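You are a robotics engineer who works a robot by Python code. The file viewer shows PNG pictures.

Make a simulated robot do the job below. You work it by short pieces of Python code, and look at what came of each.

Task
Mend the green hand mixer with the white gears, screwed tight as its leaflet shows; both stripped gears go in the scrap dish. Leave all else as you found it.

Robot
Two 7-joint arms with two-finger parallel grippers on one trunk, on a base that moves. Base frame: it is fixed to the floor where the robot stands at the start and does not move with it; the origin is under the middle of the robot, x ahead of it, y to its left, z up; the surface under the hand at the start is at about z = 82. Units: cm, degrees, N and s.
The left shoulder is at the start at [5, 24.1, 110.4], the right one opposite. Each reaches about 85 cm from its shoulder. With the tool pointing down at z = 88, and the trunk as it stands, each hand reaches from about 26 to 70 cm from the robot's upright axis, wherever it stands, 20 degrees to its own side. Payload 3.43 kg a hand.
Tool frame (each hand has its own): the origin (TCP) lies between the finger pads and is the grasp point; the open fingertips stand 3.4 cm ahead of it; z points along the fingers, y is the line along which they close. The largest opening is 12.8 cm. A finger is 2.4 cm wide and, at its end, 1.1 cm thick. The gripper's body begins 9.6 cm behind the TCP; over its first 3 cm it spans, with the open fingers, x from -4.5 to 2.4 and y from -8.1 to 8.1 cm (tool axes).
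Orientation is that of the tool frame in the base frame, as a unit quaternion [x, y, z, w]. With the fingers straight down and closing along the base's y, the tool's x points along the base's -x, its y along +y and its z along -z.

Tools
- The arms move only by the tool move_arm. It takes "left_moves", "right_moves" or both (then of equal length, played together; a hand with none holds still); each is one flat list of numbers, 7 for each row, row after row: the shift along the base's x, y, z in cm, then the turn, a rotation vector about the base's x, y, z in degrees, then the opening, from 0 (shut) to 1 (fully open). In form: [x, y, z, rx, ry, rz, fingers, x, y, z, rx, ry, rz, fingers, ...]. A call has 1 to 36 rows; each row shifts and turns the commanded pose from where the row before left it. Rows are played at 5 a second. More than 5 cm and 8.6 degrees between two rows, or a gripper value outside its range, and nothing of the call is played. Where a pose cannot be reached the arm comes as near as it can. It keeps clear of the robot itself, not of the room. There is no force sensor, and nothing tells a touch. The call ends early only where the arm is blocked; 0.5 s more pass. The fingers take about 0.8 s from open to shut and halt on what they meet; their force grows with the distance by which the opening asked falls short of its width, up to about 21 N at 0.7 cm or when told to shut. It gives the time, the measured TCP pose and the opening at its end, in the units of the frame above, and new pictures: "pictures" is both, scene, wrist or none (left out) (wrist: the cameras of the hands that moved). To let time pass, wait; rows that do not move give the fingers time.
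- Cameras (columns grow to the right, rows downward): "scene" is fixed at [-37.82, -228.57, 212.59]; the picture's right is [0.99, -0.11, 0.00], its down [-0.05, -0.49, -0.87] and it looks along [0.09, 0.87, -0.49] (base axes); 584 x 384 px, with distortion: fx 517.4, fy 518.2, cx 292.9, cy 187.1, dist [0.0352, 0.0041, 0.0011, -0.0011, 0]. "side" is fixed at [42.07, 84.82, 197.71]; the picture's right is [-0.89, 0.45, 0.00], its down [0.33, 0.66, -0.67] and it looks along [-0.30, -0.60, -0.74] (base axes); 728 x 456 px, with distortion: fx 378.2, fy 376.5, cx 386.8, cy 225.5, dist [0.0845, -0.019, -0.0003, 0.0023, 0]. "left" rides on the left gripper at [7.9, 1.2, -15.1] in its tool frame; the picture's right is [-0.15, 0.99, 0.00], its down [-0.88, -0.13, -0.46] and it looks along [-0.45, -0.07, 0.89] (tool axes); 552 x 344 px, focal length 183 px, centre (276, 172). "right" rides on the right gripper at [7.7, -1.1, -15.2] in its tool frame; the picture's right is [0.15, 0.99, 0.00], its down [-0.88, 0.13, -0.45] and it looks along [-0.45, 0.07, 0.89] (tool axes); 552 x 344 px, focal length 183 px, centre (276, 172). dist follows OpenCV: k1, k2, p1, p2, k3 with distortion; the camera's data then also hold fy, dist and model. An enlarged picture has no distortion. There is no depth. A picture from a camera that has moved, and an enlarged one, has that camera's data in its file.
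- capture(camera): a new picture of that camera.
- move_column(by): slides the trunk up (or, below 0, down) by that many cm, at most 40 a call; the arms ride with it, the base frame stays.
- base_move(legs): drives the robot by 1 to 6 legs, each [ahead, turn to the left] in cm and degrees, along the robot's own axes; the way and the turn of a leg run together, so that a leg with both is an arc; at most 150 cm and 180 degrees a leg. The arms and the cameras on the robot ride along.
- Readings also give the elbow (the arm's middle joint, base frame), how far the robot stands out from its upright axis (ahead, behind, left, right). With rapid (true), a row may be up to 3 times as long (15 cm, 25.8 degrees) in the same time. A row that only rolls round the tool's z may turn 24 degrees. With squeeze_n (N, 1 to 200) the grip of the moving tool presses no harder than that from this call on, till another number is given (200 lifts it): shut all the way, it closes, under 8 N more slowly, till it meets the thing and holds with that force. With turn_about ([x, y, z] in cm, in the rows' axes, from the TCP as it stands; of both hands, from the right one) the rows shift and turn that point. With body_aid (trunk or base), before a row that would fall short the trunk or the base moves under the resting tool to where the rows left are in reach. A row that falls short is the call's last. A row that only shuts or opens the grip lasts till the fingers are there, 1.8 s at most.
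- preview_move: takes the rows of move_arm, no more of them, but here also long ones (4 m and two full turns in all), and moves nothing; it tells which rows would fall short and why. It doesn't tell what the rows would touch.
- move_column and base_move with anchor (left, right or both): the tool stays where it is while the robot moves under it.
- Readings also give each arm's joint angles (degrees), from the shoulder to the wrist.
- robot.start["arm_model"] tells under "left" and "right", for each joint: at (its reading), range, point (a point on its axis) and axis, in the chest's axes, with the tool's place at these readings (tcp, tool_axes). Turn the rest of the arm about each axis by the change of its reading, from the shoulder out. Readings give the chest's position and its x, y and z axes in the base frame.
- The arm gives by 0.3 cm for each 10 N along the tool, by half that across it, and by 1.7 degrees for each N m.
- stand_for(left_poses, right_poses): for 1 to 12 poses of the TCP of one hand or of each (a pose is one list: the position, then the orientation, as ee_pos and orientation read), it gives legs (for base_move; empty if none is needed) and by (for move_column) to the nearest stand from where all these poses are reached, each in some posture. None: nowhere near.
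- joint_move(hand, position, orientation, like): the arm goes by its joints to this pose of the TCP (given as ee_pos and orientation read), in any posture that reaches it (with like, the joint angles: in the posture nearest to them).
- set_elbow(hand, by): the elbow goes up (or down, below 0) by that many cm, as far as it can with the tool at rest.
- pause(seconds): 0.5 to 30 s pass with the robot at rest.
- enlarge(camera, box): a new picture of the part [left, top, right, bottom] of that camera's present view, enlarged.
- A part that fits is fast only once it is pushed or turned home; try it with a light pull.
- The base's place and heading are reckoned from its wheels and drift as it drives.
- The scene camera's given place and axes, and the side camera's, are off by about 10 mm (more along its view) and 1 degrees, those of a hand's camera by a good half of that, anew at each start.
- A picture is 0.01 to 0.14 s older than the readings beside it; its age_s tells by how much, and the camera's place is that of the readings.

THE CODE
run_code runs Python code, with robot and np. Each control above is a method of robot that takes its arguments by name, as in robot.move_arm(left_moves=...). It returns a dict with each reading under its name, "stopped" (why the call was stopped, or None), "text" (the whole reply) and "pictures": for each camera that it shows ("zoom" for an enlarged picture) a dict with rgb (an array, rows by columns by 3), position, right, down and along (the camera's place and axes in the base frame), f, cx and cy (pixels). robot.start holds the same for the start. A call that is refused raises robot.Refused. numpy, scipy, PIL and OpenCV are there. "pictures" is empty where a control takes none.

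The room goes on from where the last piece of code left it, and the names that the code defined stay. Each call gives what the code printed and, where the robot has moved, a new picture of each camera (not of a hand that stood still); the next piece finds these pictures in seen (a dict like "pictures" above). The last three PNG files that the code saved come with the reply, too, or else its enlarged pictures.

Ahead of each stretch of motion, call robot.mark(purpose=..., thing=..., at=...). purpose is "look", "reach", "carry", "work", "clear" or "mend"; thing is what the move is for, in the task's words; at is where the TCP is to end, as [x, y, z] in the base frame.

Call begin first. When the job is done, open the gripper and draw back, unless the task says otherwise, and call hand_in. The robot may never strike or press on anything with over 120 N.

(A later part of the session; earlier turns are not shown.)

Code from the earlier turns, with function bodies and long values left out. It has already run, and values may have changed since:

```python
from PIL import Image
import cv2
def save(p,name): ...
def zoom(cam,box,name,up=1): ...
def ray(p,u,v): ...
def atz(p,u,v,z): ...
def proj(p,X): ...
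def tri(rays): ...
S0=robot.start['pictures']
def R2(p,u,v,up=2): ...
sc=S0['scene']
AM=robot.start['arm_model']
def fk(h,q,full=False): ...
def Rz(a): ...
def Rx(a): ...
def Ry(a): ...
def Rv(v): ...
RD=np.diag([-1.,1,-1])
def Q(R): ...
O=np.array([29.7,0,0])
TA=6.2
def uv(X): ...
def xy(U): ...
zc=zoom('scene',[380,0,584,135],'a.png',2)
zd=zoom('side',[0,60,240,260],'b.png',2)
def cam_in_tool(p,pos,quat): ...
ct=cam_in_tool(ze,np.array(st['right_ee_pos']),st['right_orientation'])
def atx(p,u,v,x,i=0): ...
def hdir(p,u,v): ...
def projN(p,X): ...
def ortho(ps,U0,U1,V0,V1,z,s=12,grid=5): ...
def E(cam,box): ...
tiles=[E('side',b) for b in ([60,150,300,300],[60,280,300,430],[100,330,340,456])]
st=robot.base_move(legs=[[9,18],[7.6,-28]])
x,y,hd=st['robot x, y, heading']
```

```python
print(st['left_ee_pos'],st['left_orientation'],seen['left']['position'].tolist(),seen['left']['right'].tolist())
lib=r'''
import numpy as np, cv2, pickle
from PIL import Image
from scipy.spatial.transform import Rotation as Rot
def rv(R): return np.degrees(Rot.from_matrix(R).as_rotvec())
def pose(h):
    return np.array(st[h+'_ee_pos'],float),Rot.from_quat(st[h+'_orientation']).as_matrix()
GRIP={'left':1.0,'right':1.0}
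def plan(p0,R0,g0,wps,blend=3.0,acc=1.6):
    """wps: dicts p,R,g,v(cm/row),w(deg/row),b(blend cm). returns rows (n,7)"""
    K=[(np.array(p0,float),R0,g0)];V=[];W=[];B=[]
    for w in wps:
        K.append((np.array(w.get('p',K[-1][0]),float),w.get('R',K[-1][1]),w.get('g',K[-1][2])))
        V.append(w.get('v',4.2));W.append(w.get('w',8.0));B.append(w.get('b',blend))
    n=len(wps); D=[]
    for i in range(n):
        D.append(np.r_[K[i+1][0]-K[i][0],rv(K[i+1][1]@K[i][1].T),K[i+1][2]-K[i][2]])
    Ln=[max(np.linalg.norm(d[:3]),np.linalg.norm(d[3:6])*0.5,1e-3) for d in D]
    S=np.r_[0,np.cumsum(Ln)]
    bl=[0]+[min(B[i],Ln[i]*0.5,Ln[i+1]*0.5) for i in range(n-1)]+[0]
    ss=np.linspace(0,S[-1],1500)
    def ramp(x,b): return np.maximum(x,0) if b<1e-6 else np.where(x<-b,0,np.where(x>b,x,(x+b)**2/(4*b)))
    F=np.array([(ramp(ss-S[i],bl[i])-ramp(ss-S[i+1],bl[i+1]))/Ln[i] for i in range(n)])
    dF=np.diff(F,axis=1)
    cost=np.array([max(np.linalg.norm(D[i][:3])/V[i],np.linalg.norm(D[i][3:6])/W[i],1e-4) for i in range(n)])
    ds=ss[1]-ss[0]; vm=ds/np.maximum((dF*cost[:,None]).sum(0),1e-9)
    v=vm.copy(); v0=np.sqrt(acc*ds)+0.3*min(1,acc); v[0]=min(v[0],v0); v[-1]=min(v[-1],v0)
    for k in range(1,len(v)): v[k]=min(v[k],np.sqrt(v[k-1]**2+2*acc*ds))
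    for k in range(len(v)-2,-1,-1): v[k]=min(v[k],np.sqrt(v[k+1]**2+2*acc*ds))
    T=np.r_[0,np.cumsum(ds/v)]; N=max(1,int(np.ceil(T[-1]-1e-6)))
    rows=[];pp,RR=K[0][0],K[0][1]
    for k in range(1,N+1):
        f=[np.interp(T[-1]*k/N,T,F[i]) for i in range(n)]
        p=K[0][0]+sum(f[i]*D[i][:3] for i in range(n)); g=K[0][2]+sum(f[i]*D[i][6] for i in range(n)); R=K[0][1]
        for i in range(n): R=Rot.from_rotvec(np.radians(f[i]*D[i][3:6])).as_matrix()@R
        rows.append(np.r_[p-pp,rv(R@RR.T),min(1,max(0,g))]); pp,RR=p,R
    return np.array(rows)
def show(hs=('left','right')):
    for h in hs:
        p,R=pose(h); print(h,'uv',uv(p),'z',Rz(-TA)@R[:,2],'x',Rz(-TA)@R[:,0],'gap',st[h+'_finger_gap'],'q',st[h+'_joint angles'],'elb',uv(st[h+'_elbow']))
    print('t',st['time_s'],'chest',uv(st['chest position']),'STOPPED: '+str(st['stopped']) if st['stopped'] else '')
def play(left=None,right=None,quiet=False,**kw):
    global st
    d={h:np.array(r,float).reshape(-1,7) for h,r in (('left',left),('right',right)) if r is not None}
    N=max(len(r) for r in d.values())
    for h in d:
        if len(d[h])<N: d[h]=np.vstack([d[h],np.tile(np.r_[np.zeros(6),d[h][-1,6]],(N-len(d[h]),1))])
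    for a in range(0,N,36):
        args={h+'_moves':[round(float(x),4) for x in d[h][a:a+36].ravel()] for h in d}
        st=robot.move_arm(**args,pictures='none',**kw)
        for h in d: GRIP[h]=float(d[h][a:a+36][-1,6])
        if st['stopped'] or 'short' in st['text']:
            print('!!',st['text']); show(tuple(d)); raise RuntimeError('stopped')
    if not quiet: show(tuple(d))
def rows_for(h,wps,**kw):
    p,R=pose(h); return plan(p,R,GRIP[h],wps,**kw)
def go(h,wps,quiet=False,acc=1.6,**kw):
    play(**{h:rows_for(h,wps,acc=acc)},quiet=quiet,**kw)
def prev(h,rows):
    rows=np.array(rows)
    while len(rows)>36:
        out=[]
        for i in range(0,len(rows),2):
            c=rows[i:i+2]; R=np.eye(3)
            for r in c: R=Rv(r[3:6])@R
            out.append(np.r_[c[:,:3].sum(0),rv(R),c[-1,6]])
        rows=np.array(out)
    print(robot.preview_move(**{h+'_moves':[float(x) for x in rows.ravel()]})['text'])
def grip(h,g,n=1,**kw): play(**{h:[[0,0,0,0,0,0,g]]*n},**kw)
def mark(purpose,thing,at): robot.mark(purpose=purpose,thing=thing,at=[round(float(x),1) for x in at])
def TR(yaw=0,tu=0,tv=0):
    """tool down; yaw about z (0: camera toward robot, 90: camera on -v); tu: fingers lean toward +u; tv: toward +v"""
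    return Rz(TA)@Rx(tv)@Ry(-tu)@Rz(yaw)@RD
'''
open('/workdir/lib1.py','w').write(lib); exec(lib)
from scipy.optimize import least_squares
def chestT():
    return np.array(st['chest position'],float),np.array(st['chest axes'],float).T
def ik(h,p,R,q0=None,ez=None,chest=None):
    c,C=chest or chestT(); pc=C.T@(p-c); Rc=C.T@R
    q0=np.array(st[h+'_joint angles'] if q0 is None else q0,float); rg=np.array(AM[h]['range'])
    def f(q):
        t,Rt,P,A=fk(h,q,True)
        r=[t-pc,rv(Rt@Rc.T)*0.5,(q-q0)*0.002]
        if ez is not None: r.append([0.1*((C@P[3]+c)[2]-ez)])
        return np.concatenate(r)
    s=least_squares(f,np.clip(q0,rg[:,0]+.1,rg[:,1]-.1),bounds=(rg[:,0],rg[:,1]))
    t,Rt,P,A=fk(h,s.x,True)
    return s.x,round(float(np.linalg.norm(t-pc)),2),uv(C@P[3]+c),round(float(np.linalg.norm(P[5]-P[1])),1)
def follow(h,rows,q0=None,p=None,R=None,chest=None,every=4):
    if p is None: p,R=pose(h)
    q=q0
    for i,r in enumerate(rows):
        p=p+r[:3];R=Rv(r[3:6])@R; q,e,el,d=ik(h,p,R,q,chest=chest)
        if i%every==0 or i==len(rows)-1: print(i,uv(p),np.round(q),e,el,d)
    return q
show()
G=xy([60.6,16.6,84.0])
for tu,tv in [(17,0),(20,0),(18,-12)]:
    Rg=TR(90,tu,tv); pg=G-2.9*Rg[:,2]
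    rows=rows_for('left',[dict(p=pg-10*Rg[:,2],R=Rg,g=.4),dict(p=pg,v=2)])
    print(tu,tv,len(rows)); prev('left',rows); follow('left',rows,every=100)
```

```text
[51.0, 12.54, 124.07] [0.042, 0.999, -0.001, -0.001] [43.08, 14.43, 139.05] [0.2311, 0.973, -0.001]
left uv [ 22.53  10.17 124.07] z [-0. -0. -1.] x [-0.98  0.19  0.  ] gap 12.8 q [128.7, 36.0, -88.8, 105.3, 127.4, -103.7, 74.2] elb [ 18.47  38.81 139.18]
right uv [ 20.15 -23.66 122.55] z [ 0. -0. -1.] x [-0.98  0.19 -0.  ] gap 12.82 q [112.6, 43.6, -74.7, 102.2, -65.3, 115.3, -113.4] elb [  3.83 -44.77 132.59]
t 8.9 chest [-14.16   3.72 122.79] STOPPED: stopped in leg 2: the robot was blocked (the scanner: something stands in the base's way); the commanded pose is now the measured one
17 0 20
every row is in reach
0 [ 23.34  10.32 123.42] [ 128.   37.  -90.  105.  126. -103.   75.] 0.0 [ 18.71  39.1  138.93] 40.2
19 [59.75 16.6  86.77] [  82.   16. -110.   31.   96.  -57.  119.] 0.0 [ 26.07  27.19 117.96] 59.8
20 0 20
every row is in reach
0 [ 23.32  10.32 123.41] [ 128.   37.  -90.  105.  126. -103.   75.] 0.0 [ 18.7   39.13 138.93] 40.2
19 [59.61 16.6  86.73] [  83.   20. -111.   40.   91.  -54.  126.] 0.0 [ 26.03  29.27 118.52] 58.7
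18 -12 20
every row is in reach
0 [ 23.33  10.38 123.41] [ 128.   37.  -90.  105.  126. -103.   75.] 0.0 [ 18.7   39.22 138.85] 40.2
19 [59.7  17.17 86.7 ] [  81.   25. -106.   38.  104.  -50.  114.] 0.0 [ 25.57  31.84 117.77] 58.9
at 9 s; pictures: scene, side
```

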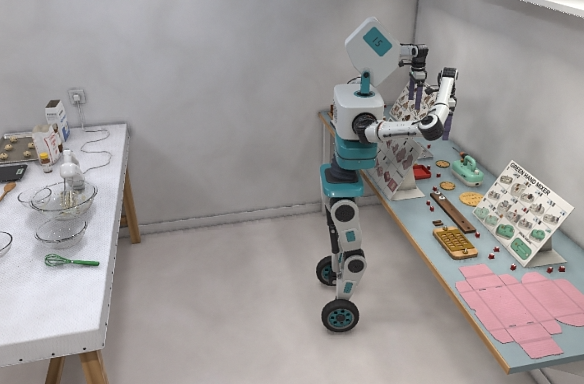

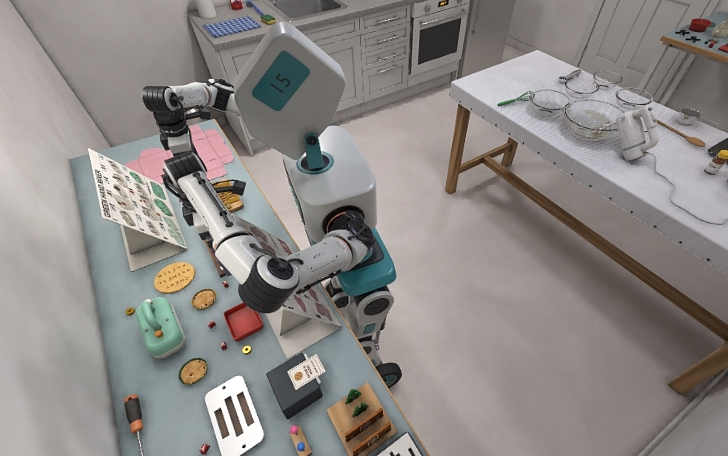

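```python
lib2=r'''
F0={'left':182.8,'right':182.8,'side':378.2,'scene':517.4}
SZ={'left':(552,344),'right':(552,344),'side':(728,456),'scene':(584,384)}
def mosaic(cam,box=(0,0,552,215),k=4.6):
    Wd,Ht=SZ[cam]; tw,th=Wd/k,Ht/k
    nx=max(1,int(np.ceil((box[2]-box[0]-4)/(tw-4)))); ny=max(1,int(np.ceil((box[3]-box[1]-4)/(th-4))))
    xs=np.linspace(box[0],max(box[0],box[2]-tw),nx); ys=np.linspace(box[1],max(box[1],box[3]-th),ny)
    T=[]
    for y in ys:
        for x in xs:
            x=min(x,Wd-tw); y=min(y,Ht-th)
            T.append(E(cam,[x,y,min(Wd,x+tw),min(Ht,y+th)]))
    f=T[0]['f']
    ext=np.array([[-t['cx']/t['f'],-t['cy']/t['f'],(t['rgb'].shape[1]-t['cx'])/t['f'],(t['rgb'].shape[0]-t['cy'])/t['f']] for t in T])
    cx=-ext[:,0].min()*f; cy=-ext[:,1].min()*f; w=int(ext[:,2].max()*f+cx); h=int(ext[:,3].max()*f+cy)
    acc=np.zeros((h,w,3),np.float32); ws=np.zeros((h,w),np.float32)
    for t in T:
        s=f/t['f']; M=np.array([[s,0,cx-s*t['cx']+0.5*s-0.5],[0,s,cy-s*t['cy']+0.5*s-0.5]])
        im=np.asarray(t['rgb']).astype(np.float32); hh,ww=im.shape[:2]
        wt=(np.minimum(np.minimum(np.arange(hh)+.5,hh-.5-np.arange(hh)),12)[:,None]*np.minimum(np.minimum(np.arange(ww)+.5,ww-.5-np.arange(ww)),12)[None]).astype(np.float32)
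        a=cv2.warpAffine(im,M,(w,h),flags=cv2.INTER_CUBIC,borderMode=cv2.BORDER_REPLICATE); b=cv2.warpAffine(wt,M,(w,h))
        acc+=a*b[...,None]; ws+=b
    p={k_:T[0][k_] for k_ in ('position','right','down','along')}
    p.update(rgb=np.clip(acc/np.maximum(ws,1e-6)[...,None],0,255).astype(np.uint8),f=f,cx=cx,cy=cy,cam=cam,stand=STAND,t=st['time_s'])
    if cam in ('left','right'): p['tool']=pose(cam); p['gap']=st[cam+'_finger_gap']
    return p
VIEWS={}
def view(name,cam,box=(0,0,552,215),k=4.6):
    VIEWS[name]=mosaic(cam,box,k); return VIEWS[name]
def crop(p,box,name=None,s=1.0,gamma=1.0):
    x0,y0,x1,y1=[int(round(b)) for b in box]; x0=max(x0,0);y0=max(y0,0)
    im=p['rgb'][y0:y1,x0:x1]
    if gamma!=1: im=(255*(im/255.)**gamma).astype(np.uint8)
    im=cv2.resize(im,None,fx=s,fy=s,interpolation=cv2.INTER_CUBIC if s>=1 else cv2.INTER_AREA)
    q=dict(p); q.update(rgb=im,f=p['f']*s,cx=(p['cx']-x0)*s,cy=(p['cy']-y0)*s)
    if name: Image.fromarray(im).save(name)
    return q
def whole(p,name,w=1300): return crop(p,(0,0,p['rgb'].shape[1],p['rgb'].shape[0]),name,w/p['rgb'].shape[1])
'''
open('/workdir/lib2.py','w').write(lib2); exec(lib2)
STAND=1
import time; t0=time.time()
view('L0','left'); view('R0','right'); print(time.time()-t0)
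Rg=TR(90,18,0); pg=G-2.9*Rg[:,2]
mark('reach','screwdriver',pg)
go('left',[dict(p=xy([42,14,110]),R=TR(45,9,0),g=.7)])
view('L1','left'); whole(VIEWS['L0'],'a.png'); whole(VIEWS['L1'],'b.png');
```

```text
19.818095684051514
left uv [ 41.85  14.03 109.93] z [ 0.16  0.   -0.99] x [-0.7  -0.7  -0.11] gap 8.93 q [114.8, 38.2, -106.7, 90.6, 101.3, -84.6, 105.7] elb [ 21.54  39.25 133.26]
t 11.9 chest [-14.19   3.64 122.95]
at 12 s; pictures: scene, left, side, a.png, b.png
```

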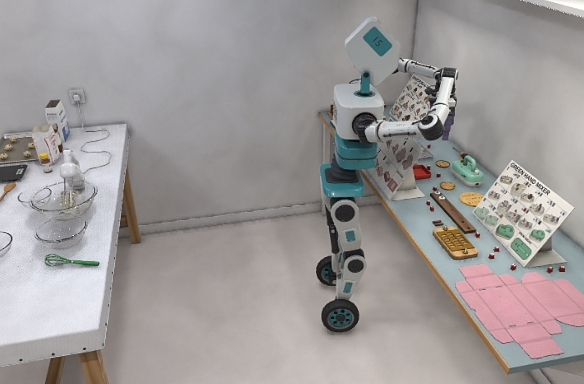

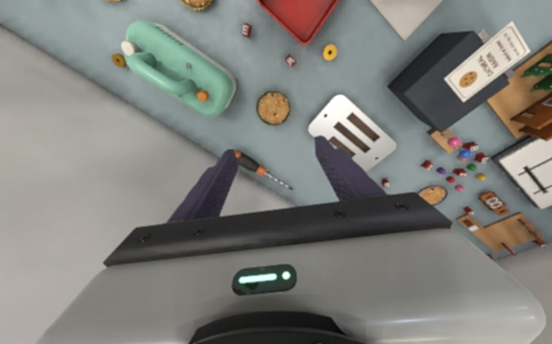

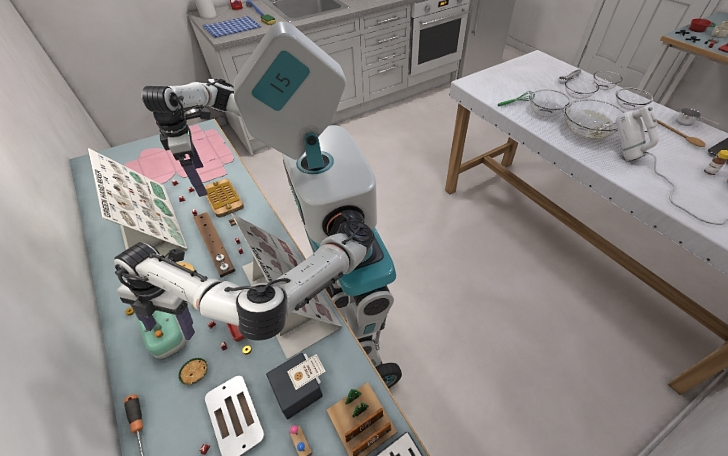

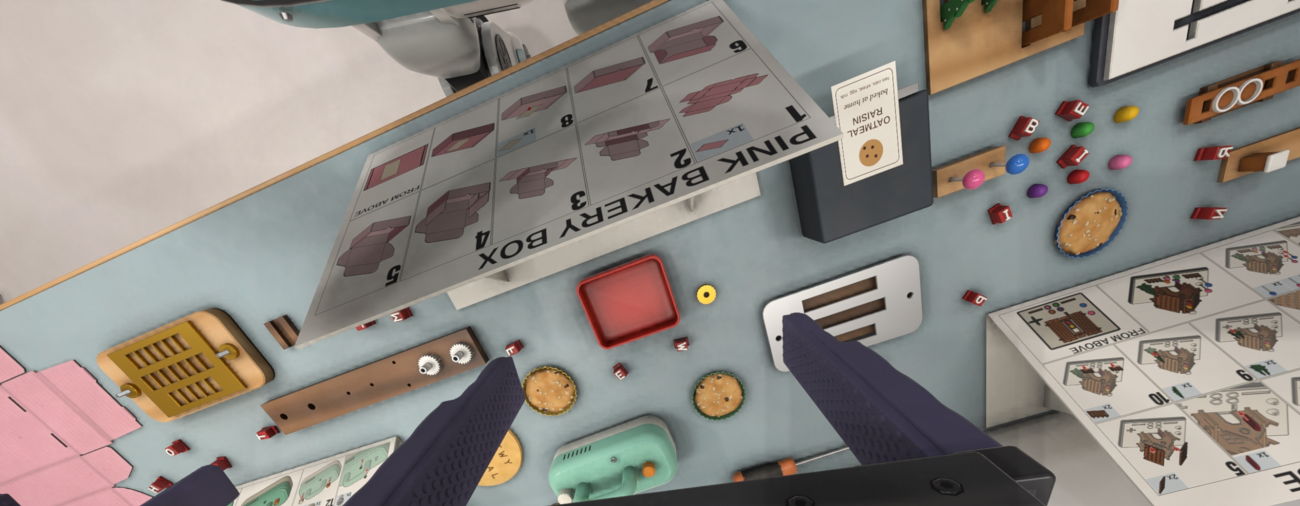

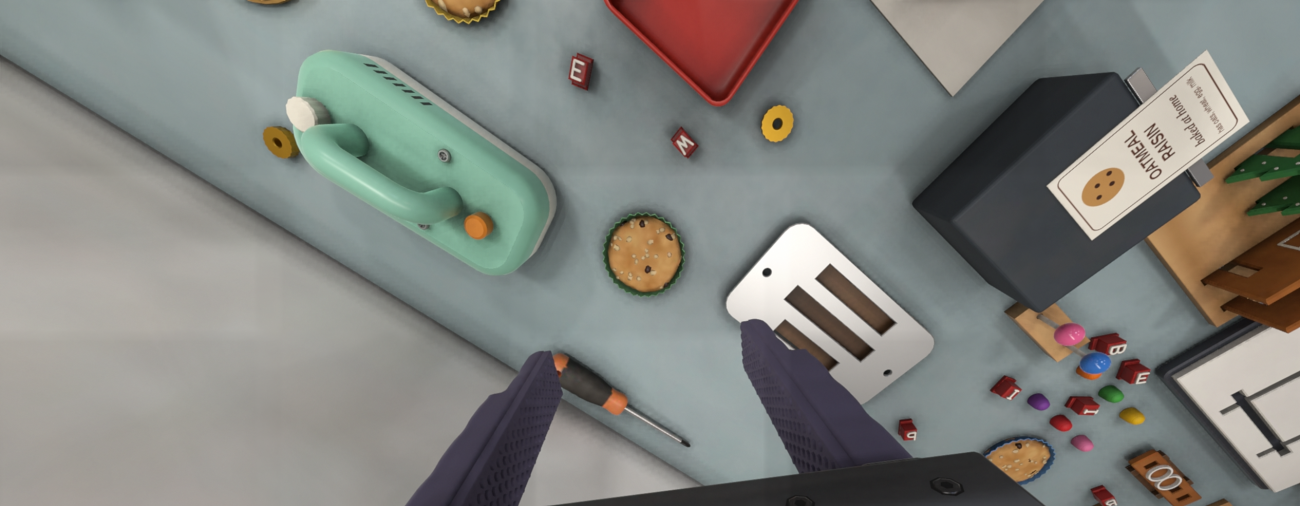

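```python
go('left',[dict(p=pg-8*Rg[:,2],R=Rg,g=.36)])
view('L2','left'); whole(VIEWS['L2'],'a.png');
```

```text
left uv [57.55 16.71 94.49] z [ 0.31  0.   -0.95] x [ 0. -1.  0.] gap 5.15 q [93.8, 26.1, -112.4, 54.9, 92.9, -61.5, 132.0] elb [ 25.94  32.8  123.94]
t 14.4 chest [-14.19   3.64 122.97]
at 14 s; pictures: scene, left, side, a.png
```

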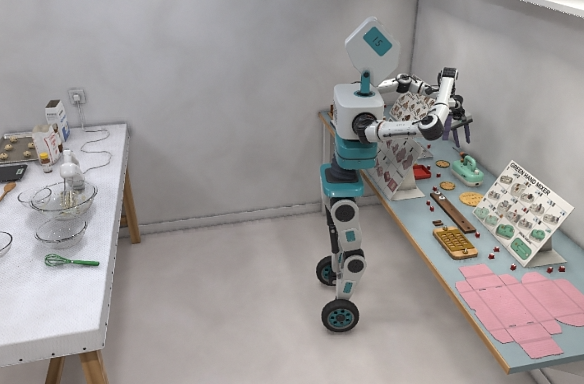

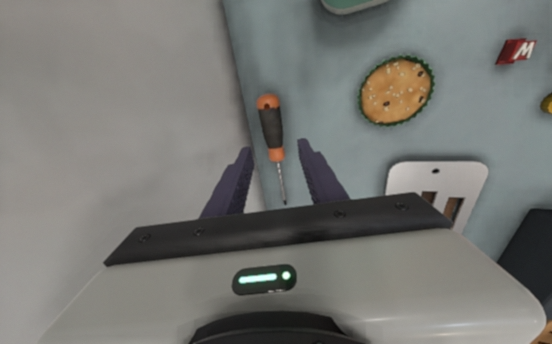

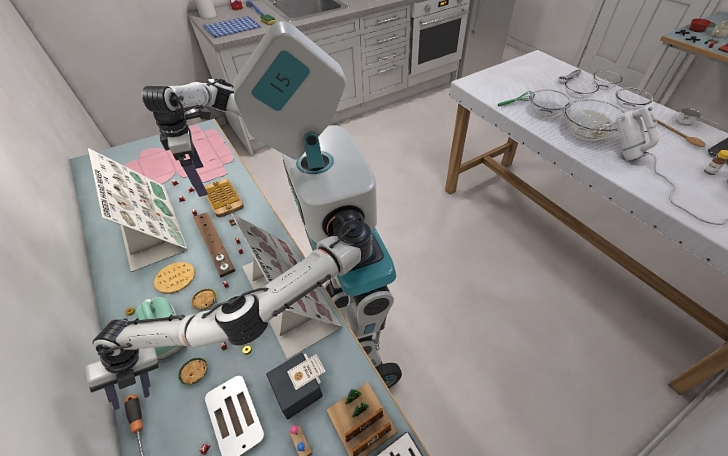

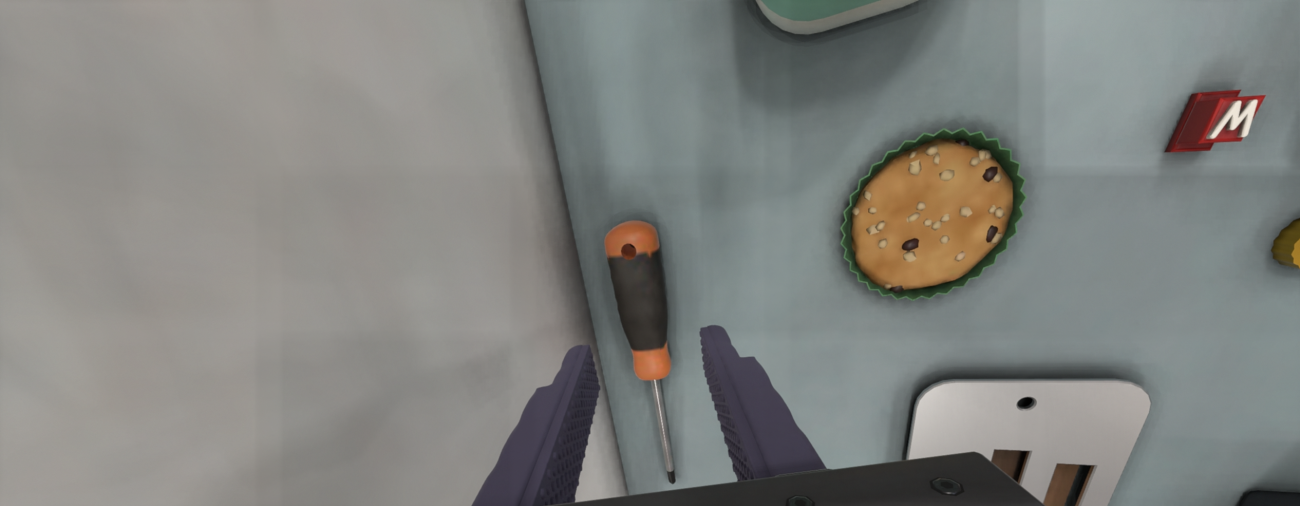

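```python
r=robot.capture(camera='left'); print(r['text'], r.keys())
for n in ('L0','L1','L2'):
    p=VIEWS[n]; c=cam_in_tool(p,p['tool'][0],Q(p['tool'][1])); print(n,p['position'].tolist(),np.round(c['position'],3).tolist(),np.round(c['along'],4).tolist(),np.round(c['right'],4).tolist(),p['rgb'].shape)
lib3=r'''
def Rcam(p):
    R=np.stack([p['right'],p['down'],p['along']],1).astype(float); U,_,Vt=np.linalg.svd(R); return U@Vt
CAL={'left':np.zeros(7),'right':np.zeros(7),'side':np.zeros(7),'scene':np.zeros(7)}
def cal(p,c=None,adj=None):
    """picture with the camera's mount error taken out"""
    if p.get('cal'): return p
    c=CAL[p['cam']] if c is None else c
    R=Rcam(p); pos=np.array(p['position'],float)+R@c[:3]; R=R@Rv(c[3:6])
    if adj is not None: pos=pos+adj[:3]; R=Rv(adj[3:6])@R
    q=dict(p); q.update(position=pos,right=R[:,0],down=R[:,1],along=R[:,2],f=p['f']*(1+c[6]/100),cal=True); return q
def gmask(p):
    h,w=p['rgb'].shape[:2]; m=np.full((h,w),255,np.uint8)
    if p['cam'] not in ('left','right'): return m
    q=cal(p); tp,tR=p['tool']
    def hull(pts):
        P=np.array([proj(q,tp+tR@np.array(x,float)) for x in pts]); cv2.fillConvexPoly(m,cv2.convexHull(np.clip(P,-2e4,2e4).astype(np.int32)),0)
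    g=p['gap']/2
    for s in (-1,1): hull([(x,s*(g+y),z) for x in (-1.6,1.8) for y,z in ((-.7,4),(1.8,4),(-.7,-9),(3,-9))])
    hull([(x,y,z) for x in (-4,2.9) for y in (-8,8) for z in (-8.5,-13)])
    return m
SIFT=cv2.SIFT_create(contrastThreshold=0.02,nfeatures=9000)
def feats(p):
    if 'kp' not in p:
        g=cv2.cvtColor(p['rgb'],cv2.COLOR_RGB2GRAY); kp,de=SIFT.detectAndCompute(g,gmask(p))
        p['kp']=np.array([k.pt for k in kp])+0.25; de=np.sqrt(de/de.sum(1,keepdims=True)); p['de']=de; p['ks']=np.array([k.size for k in kp])
    return p['kp'],p['de']
def raysN(p,P):
    d=np.c_[(P[:,0]-p['cx'])/p['f'],(P[:,1]-p['cy'])/p['f'],np.ones(len(P))]@Rcam(p).T
    return np.array(p['position'],float),d/np.linalg.norm(d,axis=1,keepdims=True)
def tri2(o1,d1,o2,d2):
    b=o2-o1; c=(d1*d2).sum(1); e=d1@b; f=d2@b; den=1-c*c+1e-12
    s=(e-c*f)/den; t=(c*e-f)/den; A=o1+d1*s[:,None]; B=o2+d2*t[:,None]
    return (A+B)/2,np.linalg.norm(A-B,axis=1),s,t
def planarview(p,z,s=22,box=(10,67,-60,60)):
    U0,U1,V0,V1=box; q=cal(p)
    us=U0+(np.arange(int((U1-U0)*s))+.5)/s; vs=V0+(np.arange(int((V1-V0)*s))+.5)/s
    UU,VV=np.meshgrid(us,vs,indexing='ij'); X=np.stack([UU,VV,np.full_like(UU,z)],-1)@Rz(TA).T+O
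    a,b=projN(q,X); front=((X-q['position'])@q['along'])>3
    a=np.where(front,a,-9).astype(np.float32); b=np.where(front,b,-9).astype(np.float32)
    g=cv2.remap(cv2.cvtColor(p['rgb'],cv2.COLOR_RGB2GRAY),a-.5,b-.5,cv2.INTER_CUBIC); m=cv2.remap(gmask(p),a-.5,b-.5,cv2.INTER_NEAREST)
    return g,cv2.erode(m,np.ones((15,15),np.uint8)),a,b
'''
open('/workdir/lib3.py','w').write(lib3); exec(lib3)
# fingertips close up
c1=crop(VIEWS['L2'],(1000,560,1560,900),'a.png',2.2)
c2=crop(VIEWS['L2'],(1080,400,1480,980),'b.png',1.7)
```

```text
taken dict_keys(['stopped', 'text', 'taken', 'pictures'])
L0 [43.08, 14.43, 139.05] [8.079, 1.187, -14.967] [-0.4517, -0.0666, 0.8897] [-0.1486, 0.989, -0.0013] (986, 2531, 3)
L1 [61.53, 12.82, 123.86] [7.942, 1.233, -15.153] [-0.451, -0.068, 0.89] [-0.1467, 0.9891, 0.0011] (986, 2531, 3)
L2 [80.05, 14.25, 108.46] [7.961, 1.449, -15.13] [-0.4518, -0.0686, 0.8895] [-0.1463, 0.9893, 0.002] (986, 2531, 3)
at 14 s; pictures: a.png, b.png
```

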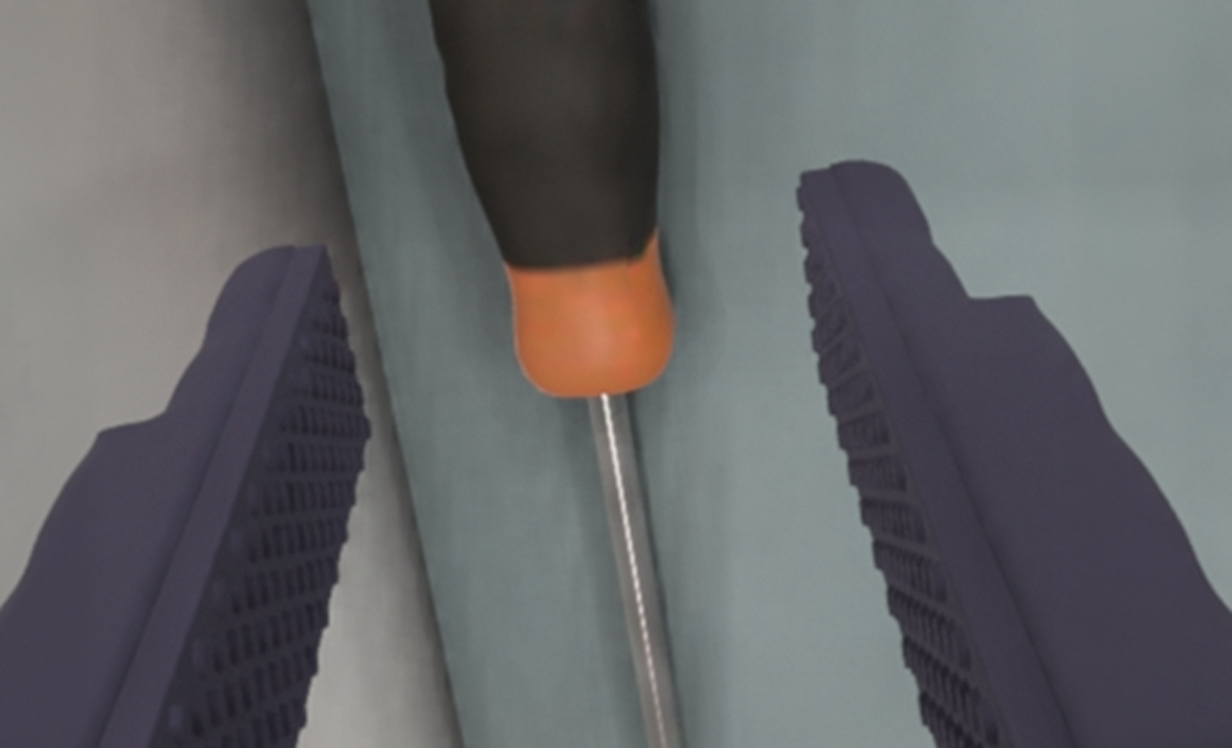

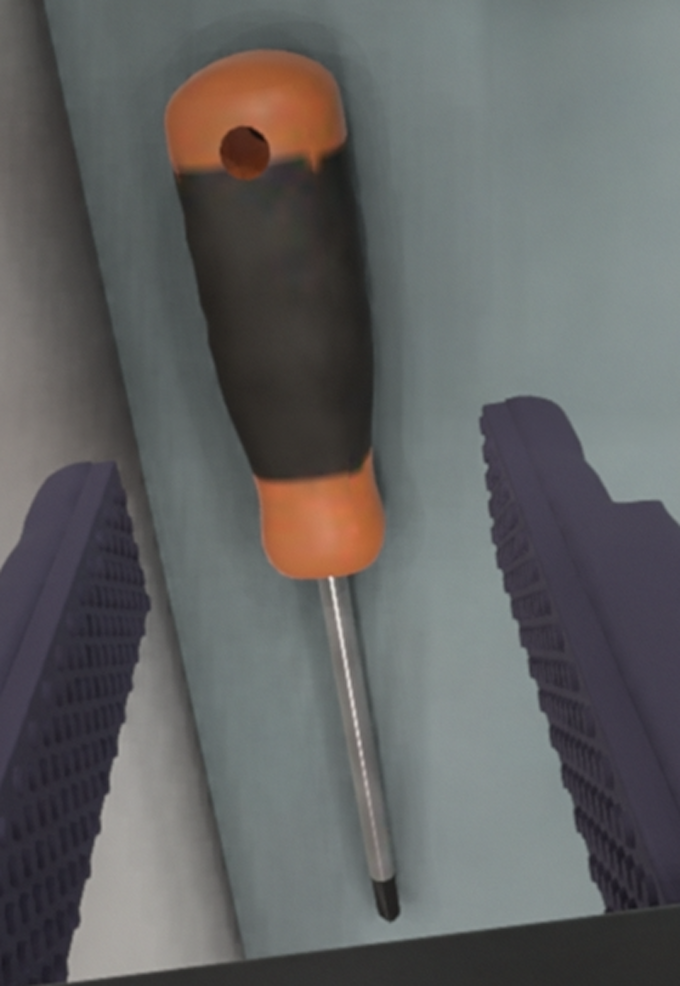

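```python
print(VIEWS['R0']['position'],VIEWS['R0']['tool'][0],VIEWS['R0']['along'].tolist())
r=robot.capture(camera='right')['pictures']['right']; print(r['position'],st['right_ee_pos'],r['along'].tolist(),st['right_orientation'])
r=robot.capture(camera='left')['pictures']['left']; print(r['position'],VIEWS['L2']['position'])
for h in ('left','right'):
    c=cam_in_tool(S0[h],np.array(robot.start[h+'_ee_pos']),robot.start[h+'_orientation']); print(h,np.round(c['position'],3).tolist(),np.round(c['along'],4).tolist(),np.round(c['right'],4).tolist())
lib4=r'''
def pfeats(p,z,s=22):
    key=('pf',z,s)
    if key not in p:
        g,m,a,b=planarview(p,z,s); kp,de=SIFT.detectAndCompute(g,m)
        if de is None: p[key]=(np.zeros((0,2)),np.zeros((0,128),np.float32),np.zeros((0,2)),np.zeros(0)); return p[key]
        P=np.array([k.pt for k in kp],np.float32)-0.25
        px=np.c_[cv2.remap(a,P[:,:1].copy(),P[:,1:].copy(),cv2.INTER_LINEAR),cv2.remap(b,P[:,:1].copy(),P[:,1:].copy(),cv2.INTER_LINEAR)].astype(float)
        p[key]=(px,np.sqrt(de/de.sum(1,keepdims=True)),P/s,np.array([k.size for k in kp])/s)
    return p[key]
def match(pa,pb,z=83.5,tol=1.2,maxsize=0.7):
    A,da,Ua,sa=pfeats(pa,z);B,db,Ub,sb=pfeats(pb,z)
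    if len(A)<3 or len(B)<3: return np.zeros((0,4))
    Dm=np.sqrt(np.maximum(0,2-2*da@db.T)); Dm[np.linalg.norm(Ua[:,None]-Ub[None],axis=2)>12]=1.0
    j=Dm.argmin(1); d1=Dm.min(1); i=np.arange(len(A))
    D2=Dm.copy(); D2[np.linalg.norm(Ub[j][:,None]-Ub[None],axis=2)<.1]=9; d2=D2.min(1)
    ok=(d1<0.8*d2)&(d1<.4)&(Dm.argmin(0)[j]==i)&(sa<maxsize)&(np.abs(np.log(sa/sb[j]))<.3)
    M=np.c_[A[ok],B[j[ok]]]
    if not len(M): return M
    M=np.unique(np.round(M,2),axis=0)
    X,e,s,t=tri2(*raysN(cal(pa),M[:,:2]),*raysN(cal(pb),M[:,2:]))
    return M[(e<tol)&(X[:,2]>79)&(X[:,2]<100)]
def epi(pa,pb,M):
    o1,d1=raysN(pa,M[:,:2]);o2,d2=raysN(pb,M[:,2:]); n=np.cross(d1,d2); n/=np.linalg.norm(n,axis=1,keepdims=True)
    return n@(o2-o1)
'''
open('/workdir/lib4.py','w').write(lib4); exec(lib4)
view('S1','side',(90,230,330,456),5.5)
MM={}
names=['L0','L1','L2','R0','S1']
for i,a in enumerate(names):
    for b in names[i+1:]:
        M=match(VIEWS[a],VIEWS[b],tol=3); MM[a,b]=M
        if len(M): e=epi(cal(VIEWS[a]),cal(VIEWS[b]),M); print(a,b,len(M),np.median(e).round(2),np.median(abs(e-np.median(e))).round(3))
Image.fromarray(np.hstack([planarview(VIEWS[n],83.5,6)[0] for n in ('L1','L2')])).save('a.png')
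```

```text
[ 44.61 -21.87 137.63] [ 52.29 -21.35 122.55] [0.455, 0.0292, -0.89]
[ 44.6  -21.87 137.64] [52.29, -21.35, 122.55] [0.455, 0.0293, -0.89] [0.042, 0.999, 0.0, 0.001]
[ 80.05  14.25 108.46] [ 80.05  14.25 108.46]
left [7.93, 1.2, -15.012] [-0.4489, -0.0646, 0.8912] [-0.1473, 0.9891, -0.0025]
right [7.807, -1.185, -15.298] [-0.4488, 0.0655, 0.8911] [0.1461, 0.9893, 0.0009]
L0 L1 145 -0.2 0.019
L0 L2 16 -0.38 0.06
L0 R0 113 0.48 0.356
L0 S1 127 -0.39 0.071
L1 L2 34 0.03 0.029
L1 R0 31 0.52 0.309
L1 S1 124 0.37 0.047
L2 R0 9 -0.01 0.298
L2 S1 28 0.38 0.031
R0 S1 70 -0.94 0.097
at 14 s; pictures: a.png
```

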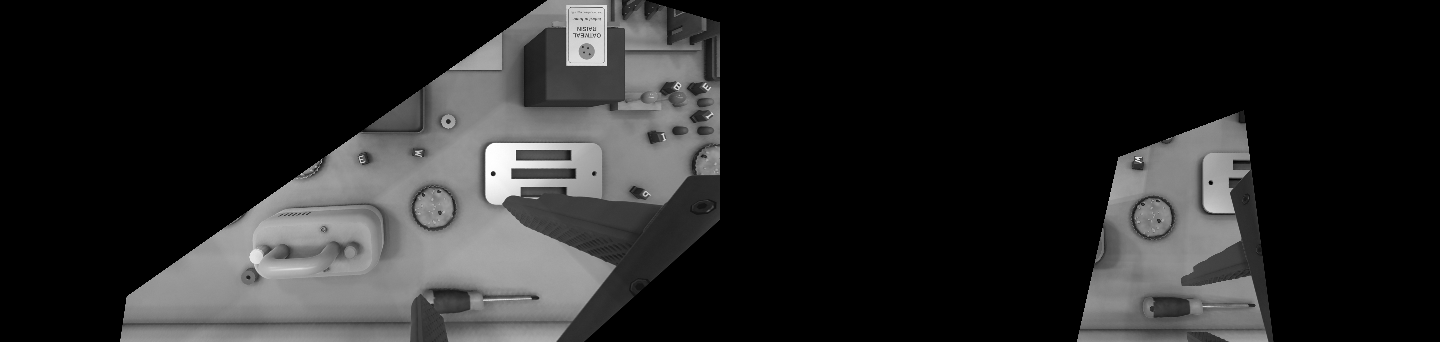

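```python
def panel(items,name):
    ims=[q['rgb'] for q in items]; H=max(i.shape[0] for i in ims)
    Image.fromarray(np.hstack([np.pad(i,((0,H-i.shape[0]),(0,0),(0,0))) for i in ims])).save(name)
def tipcrop(p,s,sz=70,sc=4):
    tp,tR=p['tool']; c=proj(cal(p),tp+tR@np.array([0,s*p['gap']/2,3.4]))
    return crop(p,(c[0]-sz/2,c[1]-sz,c[0]+sz/2,c[1]+sz),None,sc,0.6)
fa=[tipcrop(VIEWS[n],s,80,4) for n in ('L0','L1') for s in (-1,1)]; panel(fa,'a.png')
fb=[tipcrop(VIEWS[n],s,80,4) for n in ('L2','R0') for s in (-1,1)]; panel(fb,'b.png')
print([q['rgb'].shape for q in fa+fb])
```

```text
[(640, 320, 3), (640, 320, 3), (640, 320, 3), (640, 320, 3), (640, 320, 3), (640, 320, 3), (640, 320, 3), (640, 320, 3)]
at 14 s; pictures: a.png, b.png
```

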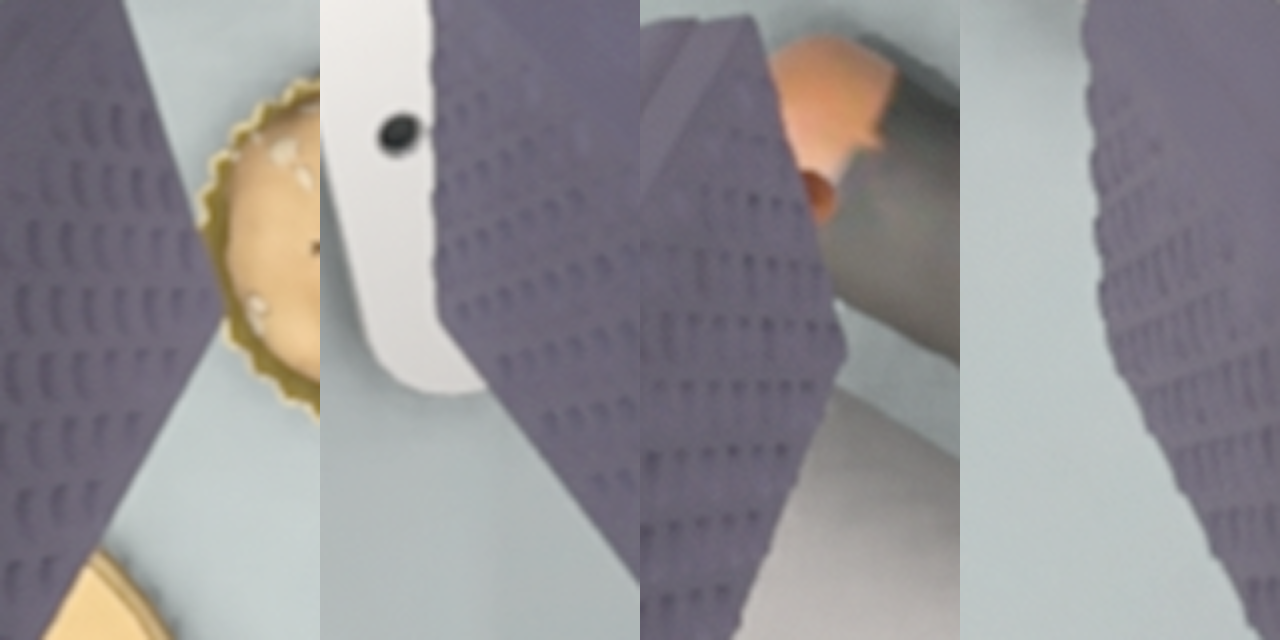

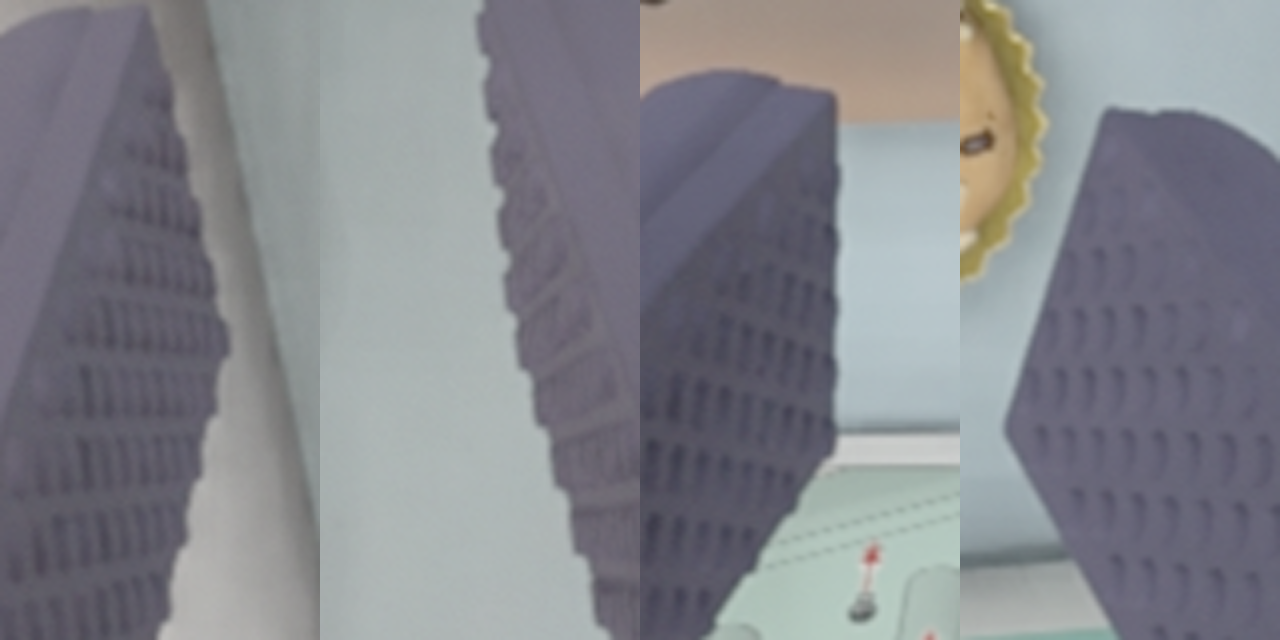

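```python
lib5=r'''
MOUNT={}
def mk_mount(pos,along,right):
    a=np.array(along,float);a/=np.linalg.norm(a); r=np.array(right,float); r-=a*(r@a); r/=np.linalg.norm(r)
    return np.array(pos,float),np.stack([r,np.cross(a,r),a],1)
def nrm(q,u,v): return np.array([(u-q['cx'])/q['f'],(v-q['cy'])/q['f']])
def toolcam(h,c=None):
    c=CAL[h] if c is None else c; p,R=MOUNT[h]; return p+R@c[:3],R@Rv(c[3:6]),1+c[6]/100
def intool(q):
    """the picture's camera in its tool's frame"""
    p,R,s=toolcam(q['cam']); r=dict(q); r.update(position=p,right=R[:,0],down=R[:,1],along=R[:,2],f=q['f']*(1 if q.get('cal') else s),cal=True); return r
FING=[]  # (hand, nrm xy, side, gap, xsign)
ADJ={}
def cv(p,name=None):
    n=name or p.get('name'); return cal(p,adj=ADJ.get(n))
def solve(names,MM,cams=('left','right','side'),verbose=True):
    names=list(names); nc=len(cams)
    stands=sorted({VIEWS[n]['stand'] for n in names}); ref=STAND
    def unpack(x):
        C={c:x[7*i:7*i+7] for i,c in enumerate(cams)}; k=7*nc; w=x[k]; k+=1
        SD={s:x[k+3*i:k+3*i+3] for i,s in enumerate(stands)}; k+=3*len(stands)
        A={n:x[k+6*i:k+6*i+6] for i,n in enumerate(names)}
        return C,w,SD,A
    def adjof(n,SD,A):
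        p=VIEWS[n]
        if p['cam'] not in ('left','right'): return np.zeros(6)
        a=A[n].copy(); s=SD[p['stand']]*(p['stand']!=ref)
        r=np.array(p['position'])-np.array([15,2,0.]); a[:3]+=np.array([s[0],s[1],0])+Rz(s[2])@r-r; a[5]+=s[2]
        return a
    pairs=[(a,b,M) for (a,b),M in MM.items() if a in names and b in names and len(M)]
    def res(x,sep=False):
        C,w,SD,A=unpack(x); P={n:cal(VIEWS[n],C.get(VIEWS[n]['cam']),adjof(n,SD,A)) for n in names}
        r1=[]
        for a,b,M in pairs:
            o1,d1=raysN(P[a],M[:,:2]);o2,d2=raysN(P[b],M[:,2:]); nn=np.cross(d1,d2); nn/=np.linalg.norm(nn,axis=1,keepdims=True)
            X,e,s,t=tri2(o1,d1,o2,d2); sg=np.hypot(np.hypot(s/P[a]['f'],t/P[b]['f'])*0.4,0.008)
            r1.append(nn@(o2-o1)/sg)
        r1=np.concatenate(r1); rr=np.sign(r1)*np.sqrt(4*np.log1p(r1*r1/4))*0.6
        r2=[]
        for h,xyn,s,gap,xs in FING:
            if h not in C: continue
            p,R,fs=toolcam(h,C[h]); c=R.T@(np.array([xs*w,s*gap/2,3.4])-p); r2+=list((c[:2]/c[2]*fs-xyn)*c[2]/0.05)
        pr=[(w-1.15)/.1]
        for c in cams: pr+=list(C[c]/(np.array([.5,.5,.5,.6,.6,.6,.1]) if c in ('left','right') else np.array([1,1,1.5,1,1,1,.1])))
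        for s in stands: pr+=list(SD[s]/np.array([.5,.5,.7]))
        for n in names: pr+=list(A[n]/np.array([.07,.07,.07,.1,.1,.1]))
        if sep: return r1,np.array(r2),np.array(pr)
        return np.r_[rr,r2,pr]
    x0=np.r_[np.concatenate([CAL[c] for c in cams]),1.15,np.zeros(3*len(stands)+6*len(names))]
    for i,n in enumerate(names):
        if n in ADJ0: x0[7*nc+1+3*len(stands)+6*i:][:6]=ADJ0[n]
    for i,s in enumerate(stands):
        if s in SD0: x0[7*nc+1+3*i:][:3]=SD0[s]
    s=least_squares(res,x0,max_nfev=60); C,w,SD,A=unpack(s.x)
    sd_=np.sqrt(np.diag(np.linalg.inv(s.jac.T@s.jac)))
    for i,c in enumerate(cams):
        CAL[c]=C[c].copy()
        if verbose: print(c,C[c],'+-',sd_[7*i:7*i+7])
    for n in names: ADJ[n]=adjof(n,SD,A); ADJ0[n]=A[n].copy(); VIEWS[n]['name']=n
    for k in SD: SD0[k]=SD[k].copy()
    r1,r2,pr=res(s.x,True)
    if verbose:
        print('w',round(w,3),'med',np.median(abs(r1)).round(2),'inl',(abs(r1)<3).mean().round(2),len(r1),'fing rms cm',(np.sqrt(np.mean(r2**2))*.05).round(3),'stands',SD)
        print('adj rms',np.sqrt(np.mean([A[n]**2 for n in names if VIEWS[n]['cam'] in ('left','right')],0)).round(3).tolist())
ADJ0={};SD0={}
'''
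open('/workdir/lib5.py','w').write(lib5); exec(lib5)
MOUNT['left']=mk_mount([7.93,1.2,-15.09],[-.4508,-.067,.890],[-.147,.989,0])
MOUNT['right']=mk_mount([7.71,-1.14,-15.21],[-.4508,.0665,.890],[.147,.989,0])
FING[:]=[('left',nrm(fa[0],224,312),-1,12.8,-1),('left',nrm(fa[1],120,316),1,12.8,-1),('left',nrm(fa[2],112,15),-1,8.95,1),('left',nrm(fa[2],206,352),-1,8.95,-1),('left',nrm(fa[3],152,345),1,8.95,-1),
('left',nrm(fb[0],150,7),-1,4.61,1),('left',nrm(fb[0],229,340),-1,4.61,-1),('left',nrm(c1,801,172),1,4.61,1),
('right',nrm(fb[2],195,94),-1,12.82,1),('right',nrm(fb[2],195,450),-1,12.82,-1),('right',nrm(fb[3],148,108),1,12.82,1),('right',nrm(fb[3],45,428),1,12.82,-1)]
solve(names,MM)
for h,xyn,s,gap,xs in FING:
    p,R,fs=toolcam(h); d=R@np.r_[xyn/fs,1]; print(h,s,gap,xs,p+d*(3.4-p[2])/d[2])
```

```text
left [-0.02  0.8  -0.26 -0.25  0.27  0.45 -0.02] +- [0.05 0.04 0.07 0.11 0.12 0.12 0.09]
right [-0.24  0.23 -0.72 -0.38  0.87 -0.03  0.  ] +- [0.06 0.07 0.08 0.17 0.14 0.13 0.1 ]
side [-0.56  0.36  0.3  -0.44  0.37  0.64  0.  ] +- [0.34 0.26 0.32 0.13 0.16 0.13 0.1 ]
w 1.133 med 0.28 inl 0.88 697 fing rms cm 0.1 stands {1: array([ 0.,  0., -0.])}
adj rms [0.031, 0.038, 0.037, 0.033, 0.02, 0.023]
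left -1 12.8 -1 [-1.11 -6.29  3.4 ]
left 1 12.8 -1 [-1.12  6.37  3.4 ]
left -1 8.95 1 [ 1.13 -4.43  3.4 ]
left -1 8.95 -1 [-1.15 -4.42  3.4 ]
left 1 8.95 -1 [-1.12  4.49  3.4 ]
left -1 4.61 1 [ 1.12 -2.55  3.4 ]
left -1 4.61 -1 [-1.11 -2.54  3.4 ]
left 1 4.61 1 [1.14 2.62 3.4 ]
right -1 12.82 1 [ 1.13 -6.4   3.4 ]
right -1 12.82 -1 [-1.17 -6.37  3.4 ]
right 1 12.82 1 [1.15 6.38 3.4 ]
right 1 12.82 -1 [-1.11  6.37  3.4 ]
at 14 s; pictures: none, as the robot has not moved
```

```python
FING[:]=[(h,a,s,5.15 if g==4.61 else g,x) for h,a,s,g,x in FING]
solve(names,MM)
def P(q,u,v): return ray(cv(q),u,v)
def Z(q,u,v,z): return uv(atz(cv(q),u,v,z))
def T(*obs):
    X,e=tri([P(*o) for o in obs]); return uv(X),e
for n in names: VIEWS[n]['name']=n
c2=crop(VIEWS['L2'],(1080,400,1480,980),None,1.7)
d1=crop(VIEWS['L1'],(1040,640,1400,900),'a.png',3.5)
d2=crop(VIEWS['L1'],(1400,380,1860,820),None,1.5); d3=crop(VIEWS['L2'],(1700,680,2300,986),None,1.2); panel([d2,d3],'b.png')
for a,b in [('L1','L2'),('L0','L1')]:
    M=MM[a,b]; X,e,s,t=tri2(*raysN(cv(VIEWS[a]),M[:,:2]),*raysN(cv(VIEWS[b]),M[:,2:])); print(np.sort(X[e<.05,2]).round(2)[:40])
```

```text
left [-0.06  0.82 -0.44 -0.25  0.28  0.51  0.01] +- [0.05 0.04 0.07 0.11 0.12 0.12 0.09]
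right [-0.26  0.22 -0.77 -0.41  0.91  0.01 -0.02] +- [0.06 0.07 0.08 0.17 0.14 0.13 0.1 ]
side [-0.67  0.15  0.29 -0.48  0.41  0.65  0.  ] +- [0.34 0.26 0.32 0.13 0.16 0.13 0.1 ]
w 1.138 med 0.28 inl 0.88 697 fing rms cm 0.018 stands {1: array([0., 0., 0.])}
adj rms [0.015, 0.026, 0.021, 0.027, 0.015, 0.02]
[82.3  82.36 82.38 82.43 82.46 82.48 82.49 82.5  82.51 82.51 82.53 82.53 82.54 82.57 82.59 82.62 82.62 82.64 82.67 82.73 82.74 82.76 82.79 82.8  83.71 92.78]
[82.64 82.94 83.66 83.66 83.72 83.72 83.73 83.75 83.8  83.83 83.84 83.84 83.84 83.85 83.85 83.86 83.87 83.87 83.87 83.88 83.9  83.95 83.97 87.69 87.71 87.92
 89.1  89.18 89.2  89.2  89.2  89.2  89.2  89.21 89.21 89.21 89.21 89.21 89.22 89.22]
at 14 s; pictures: a.png, b.png
```

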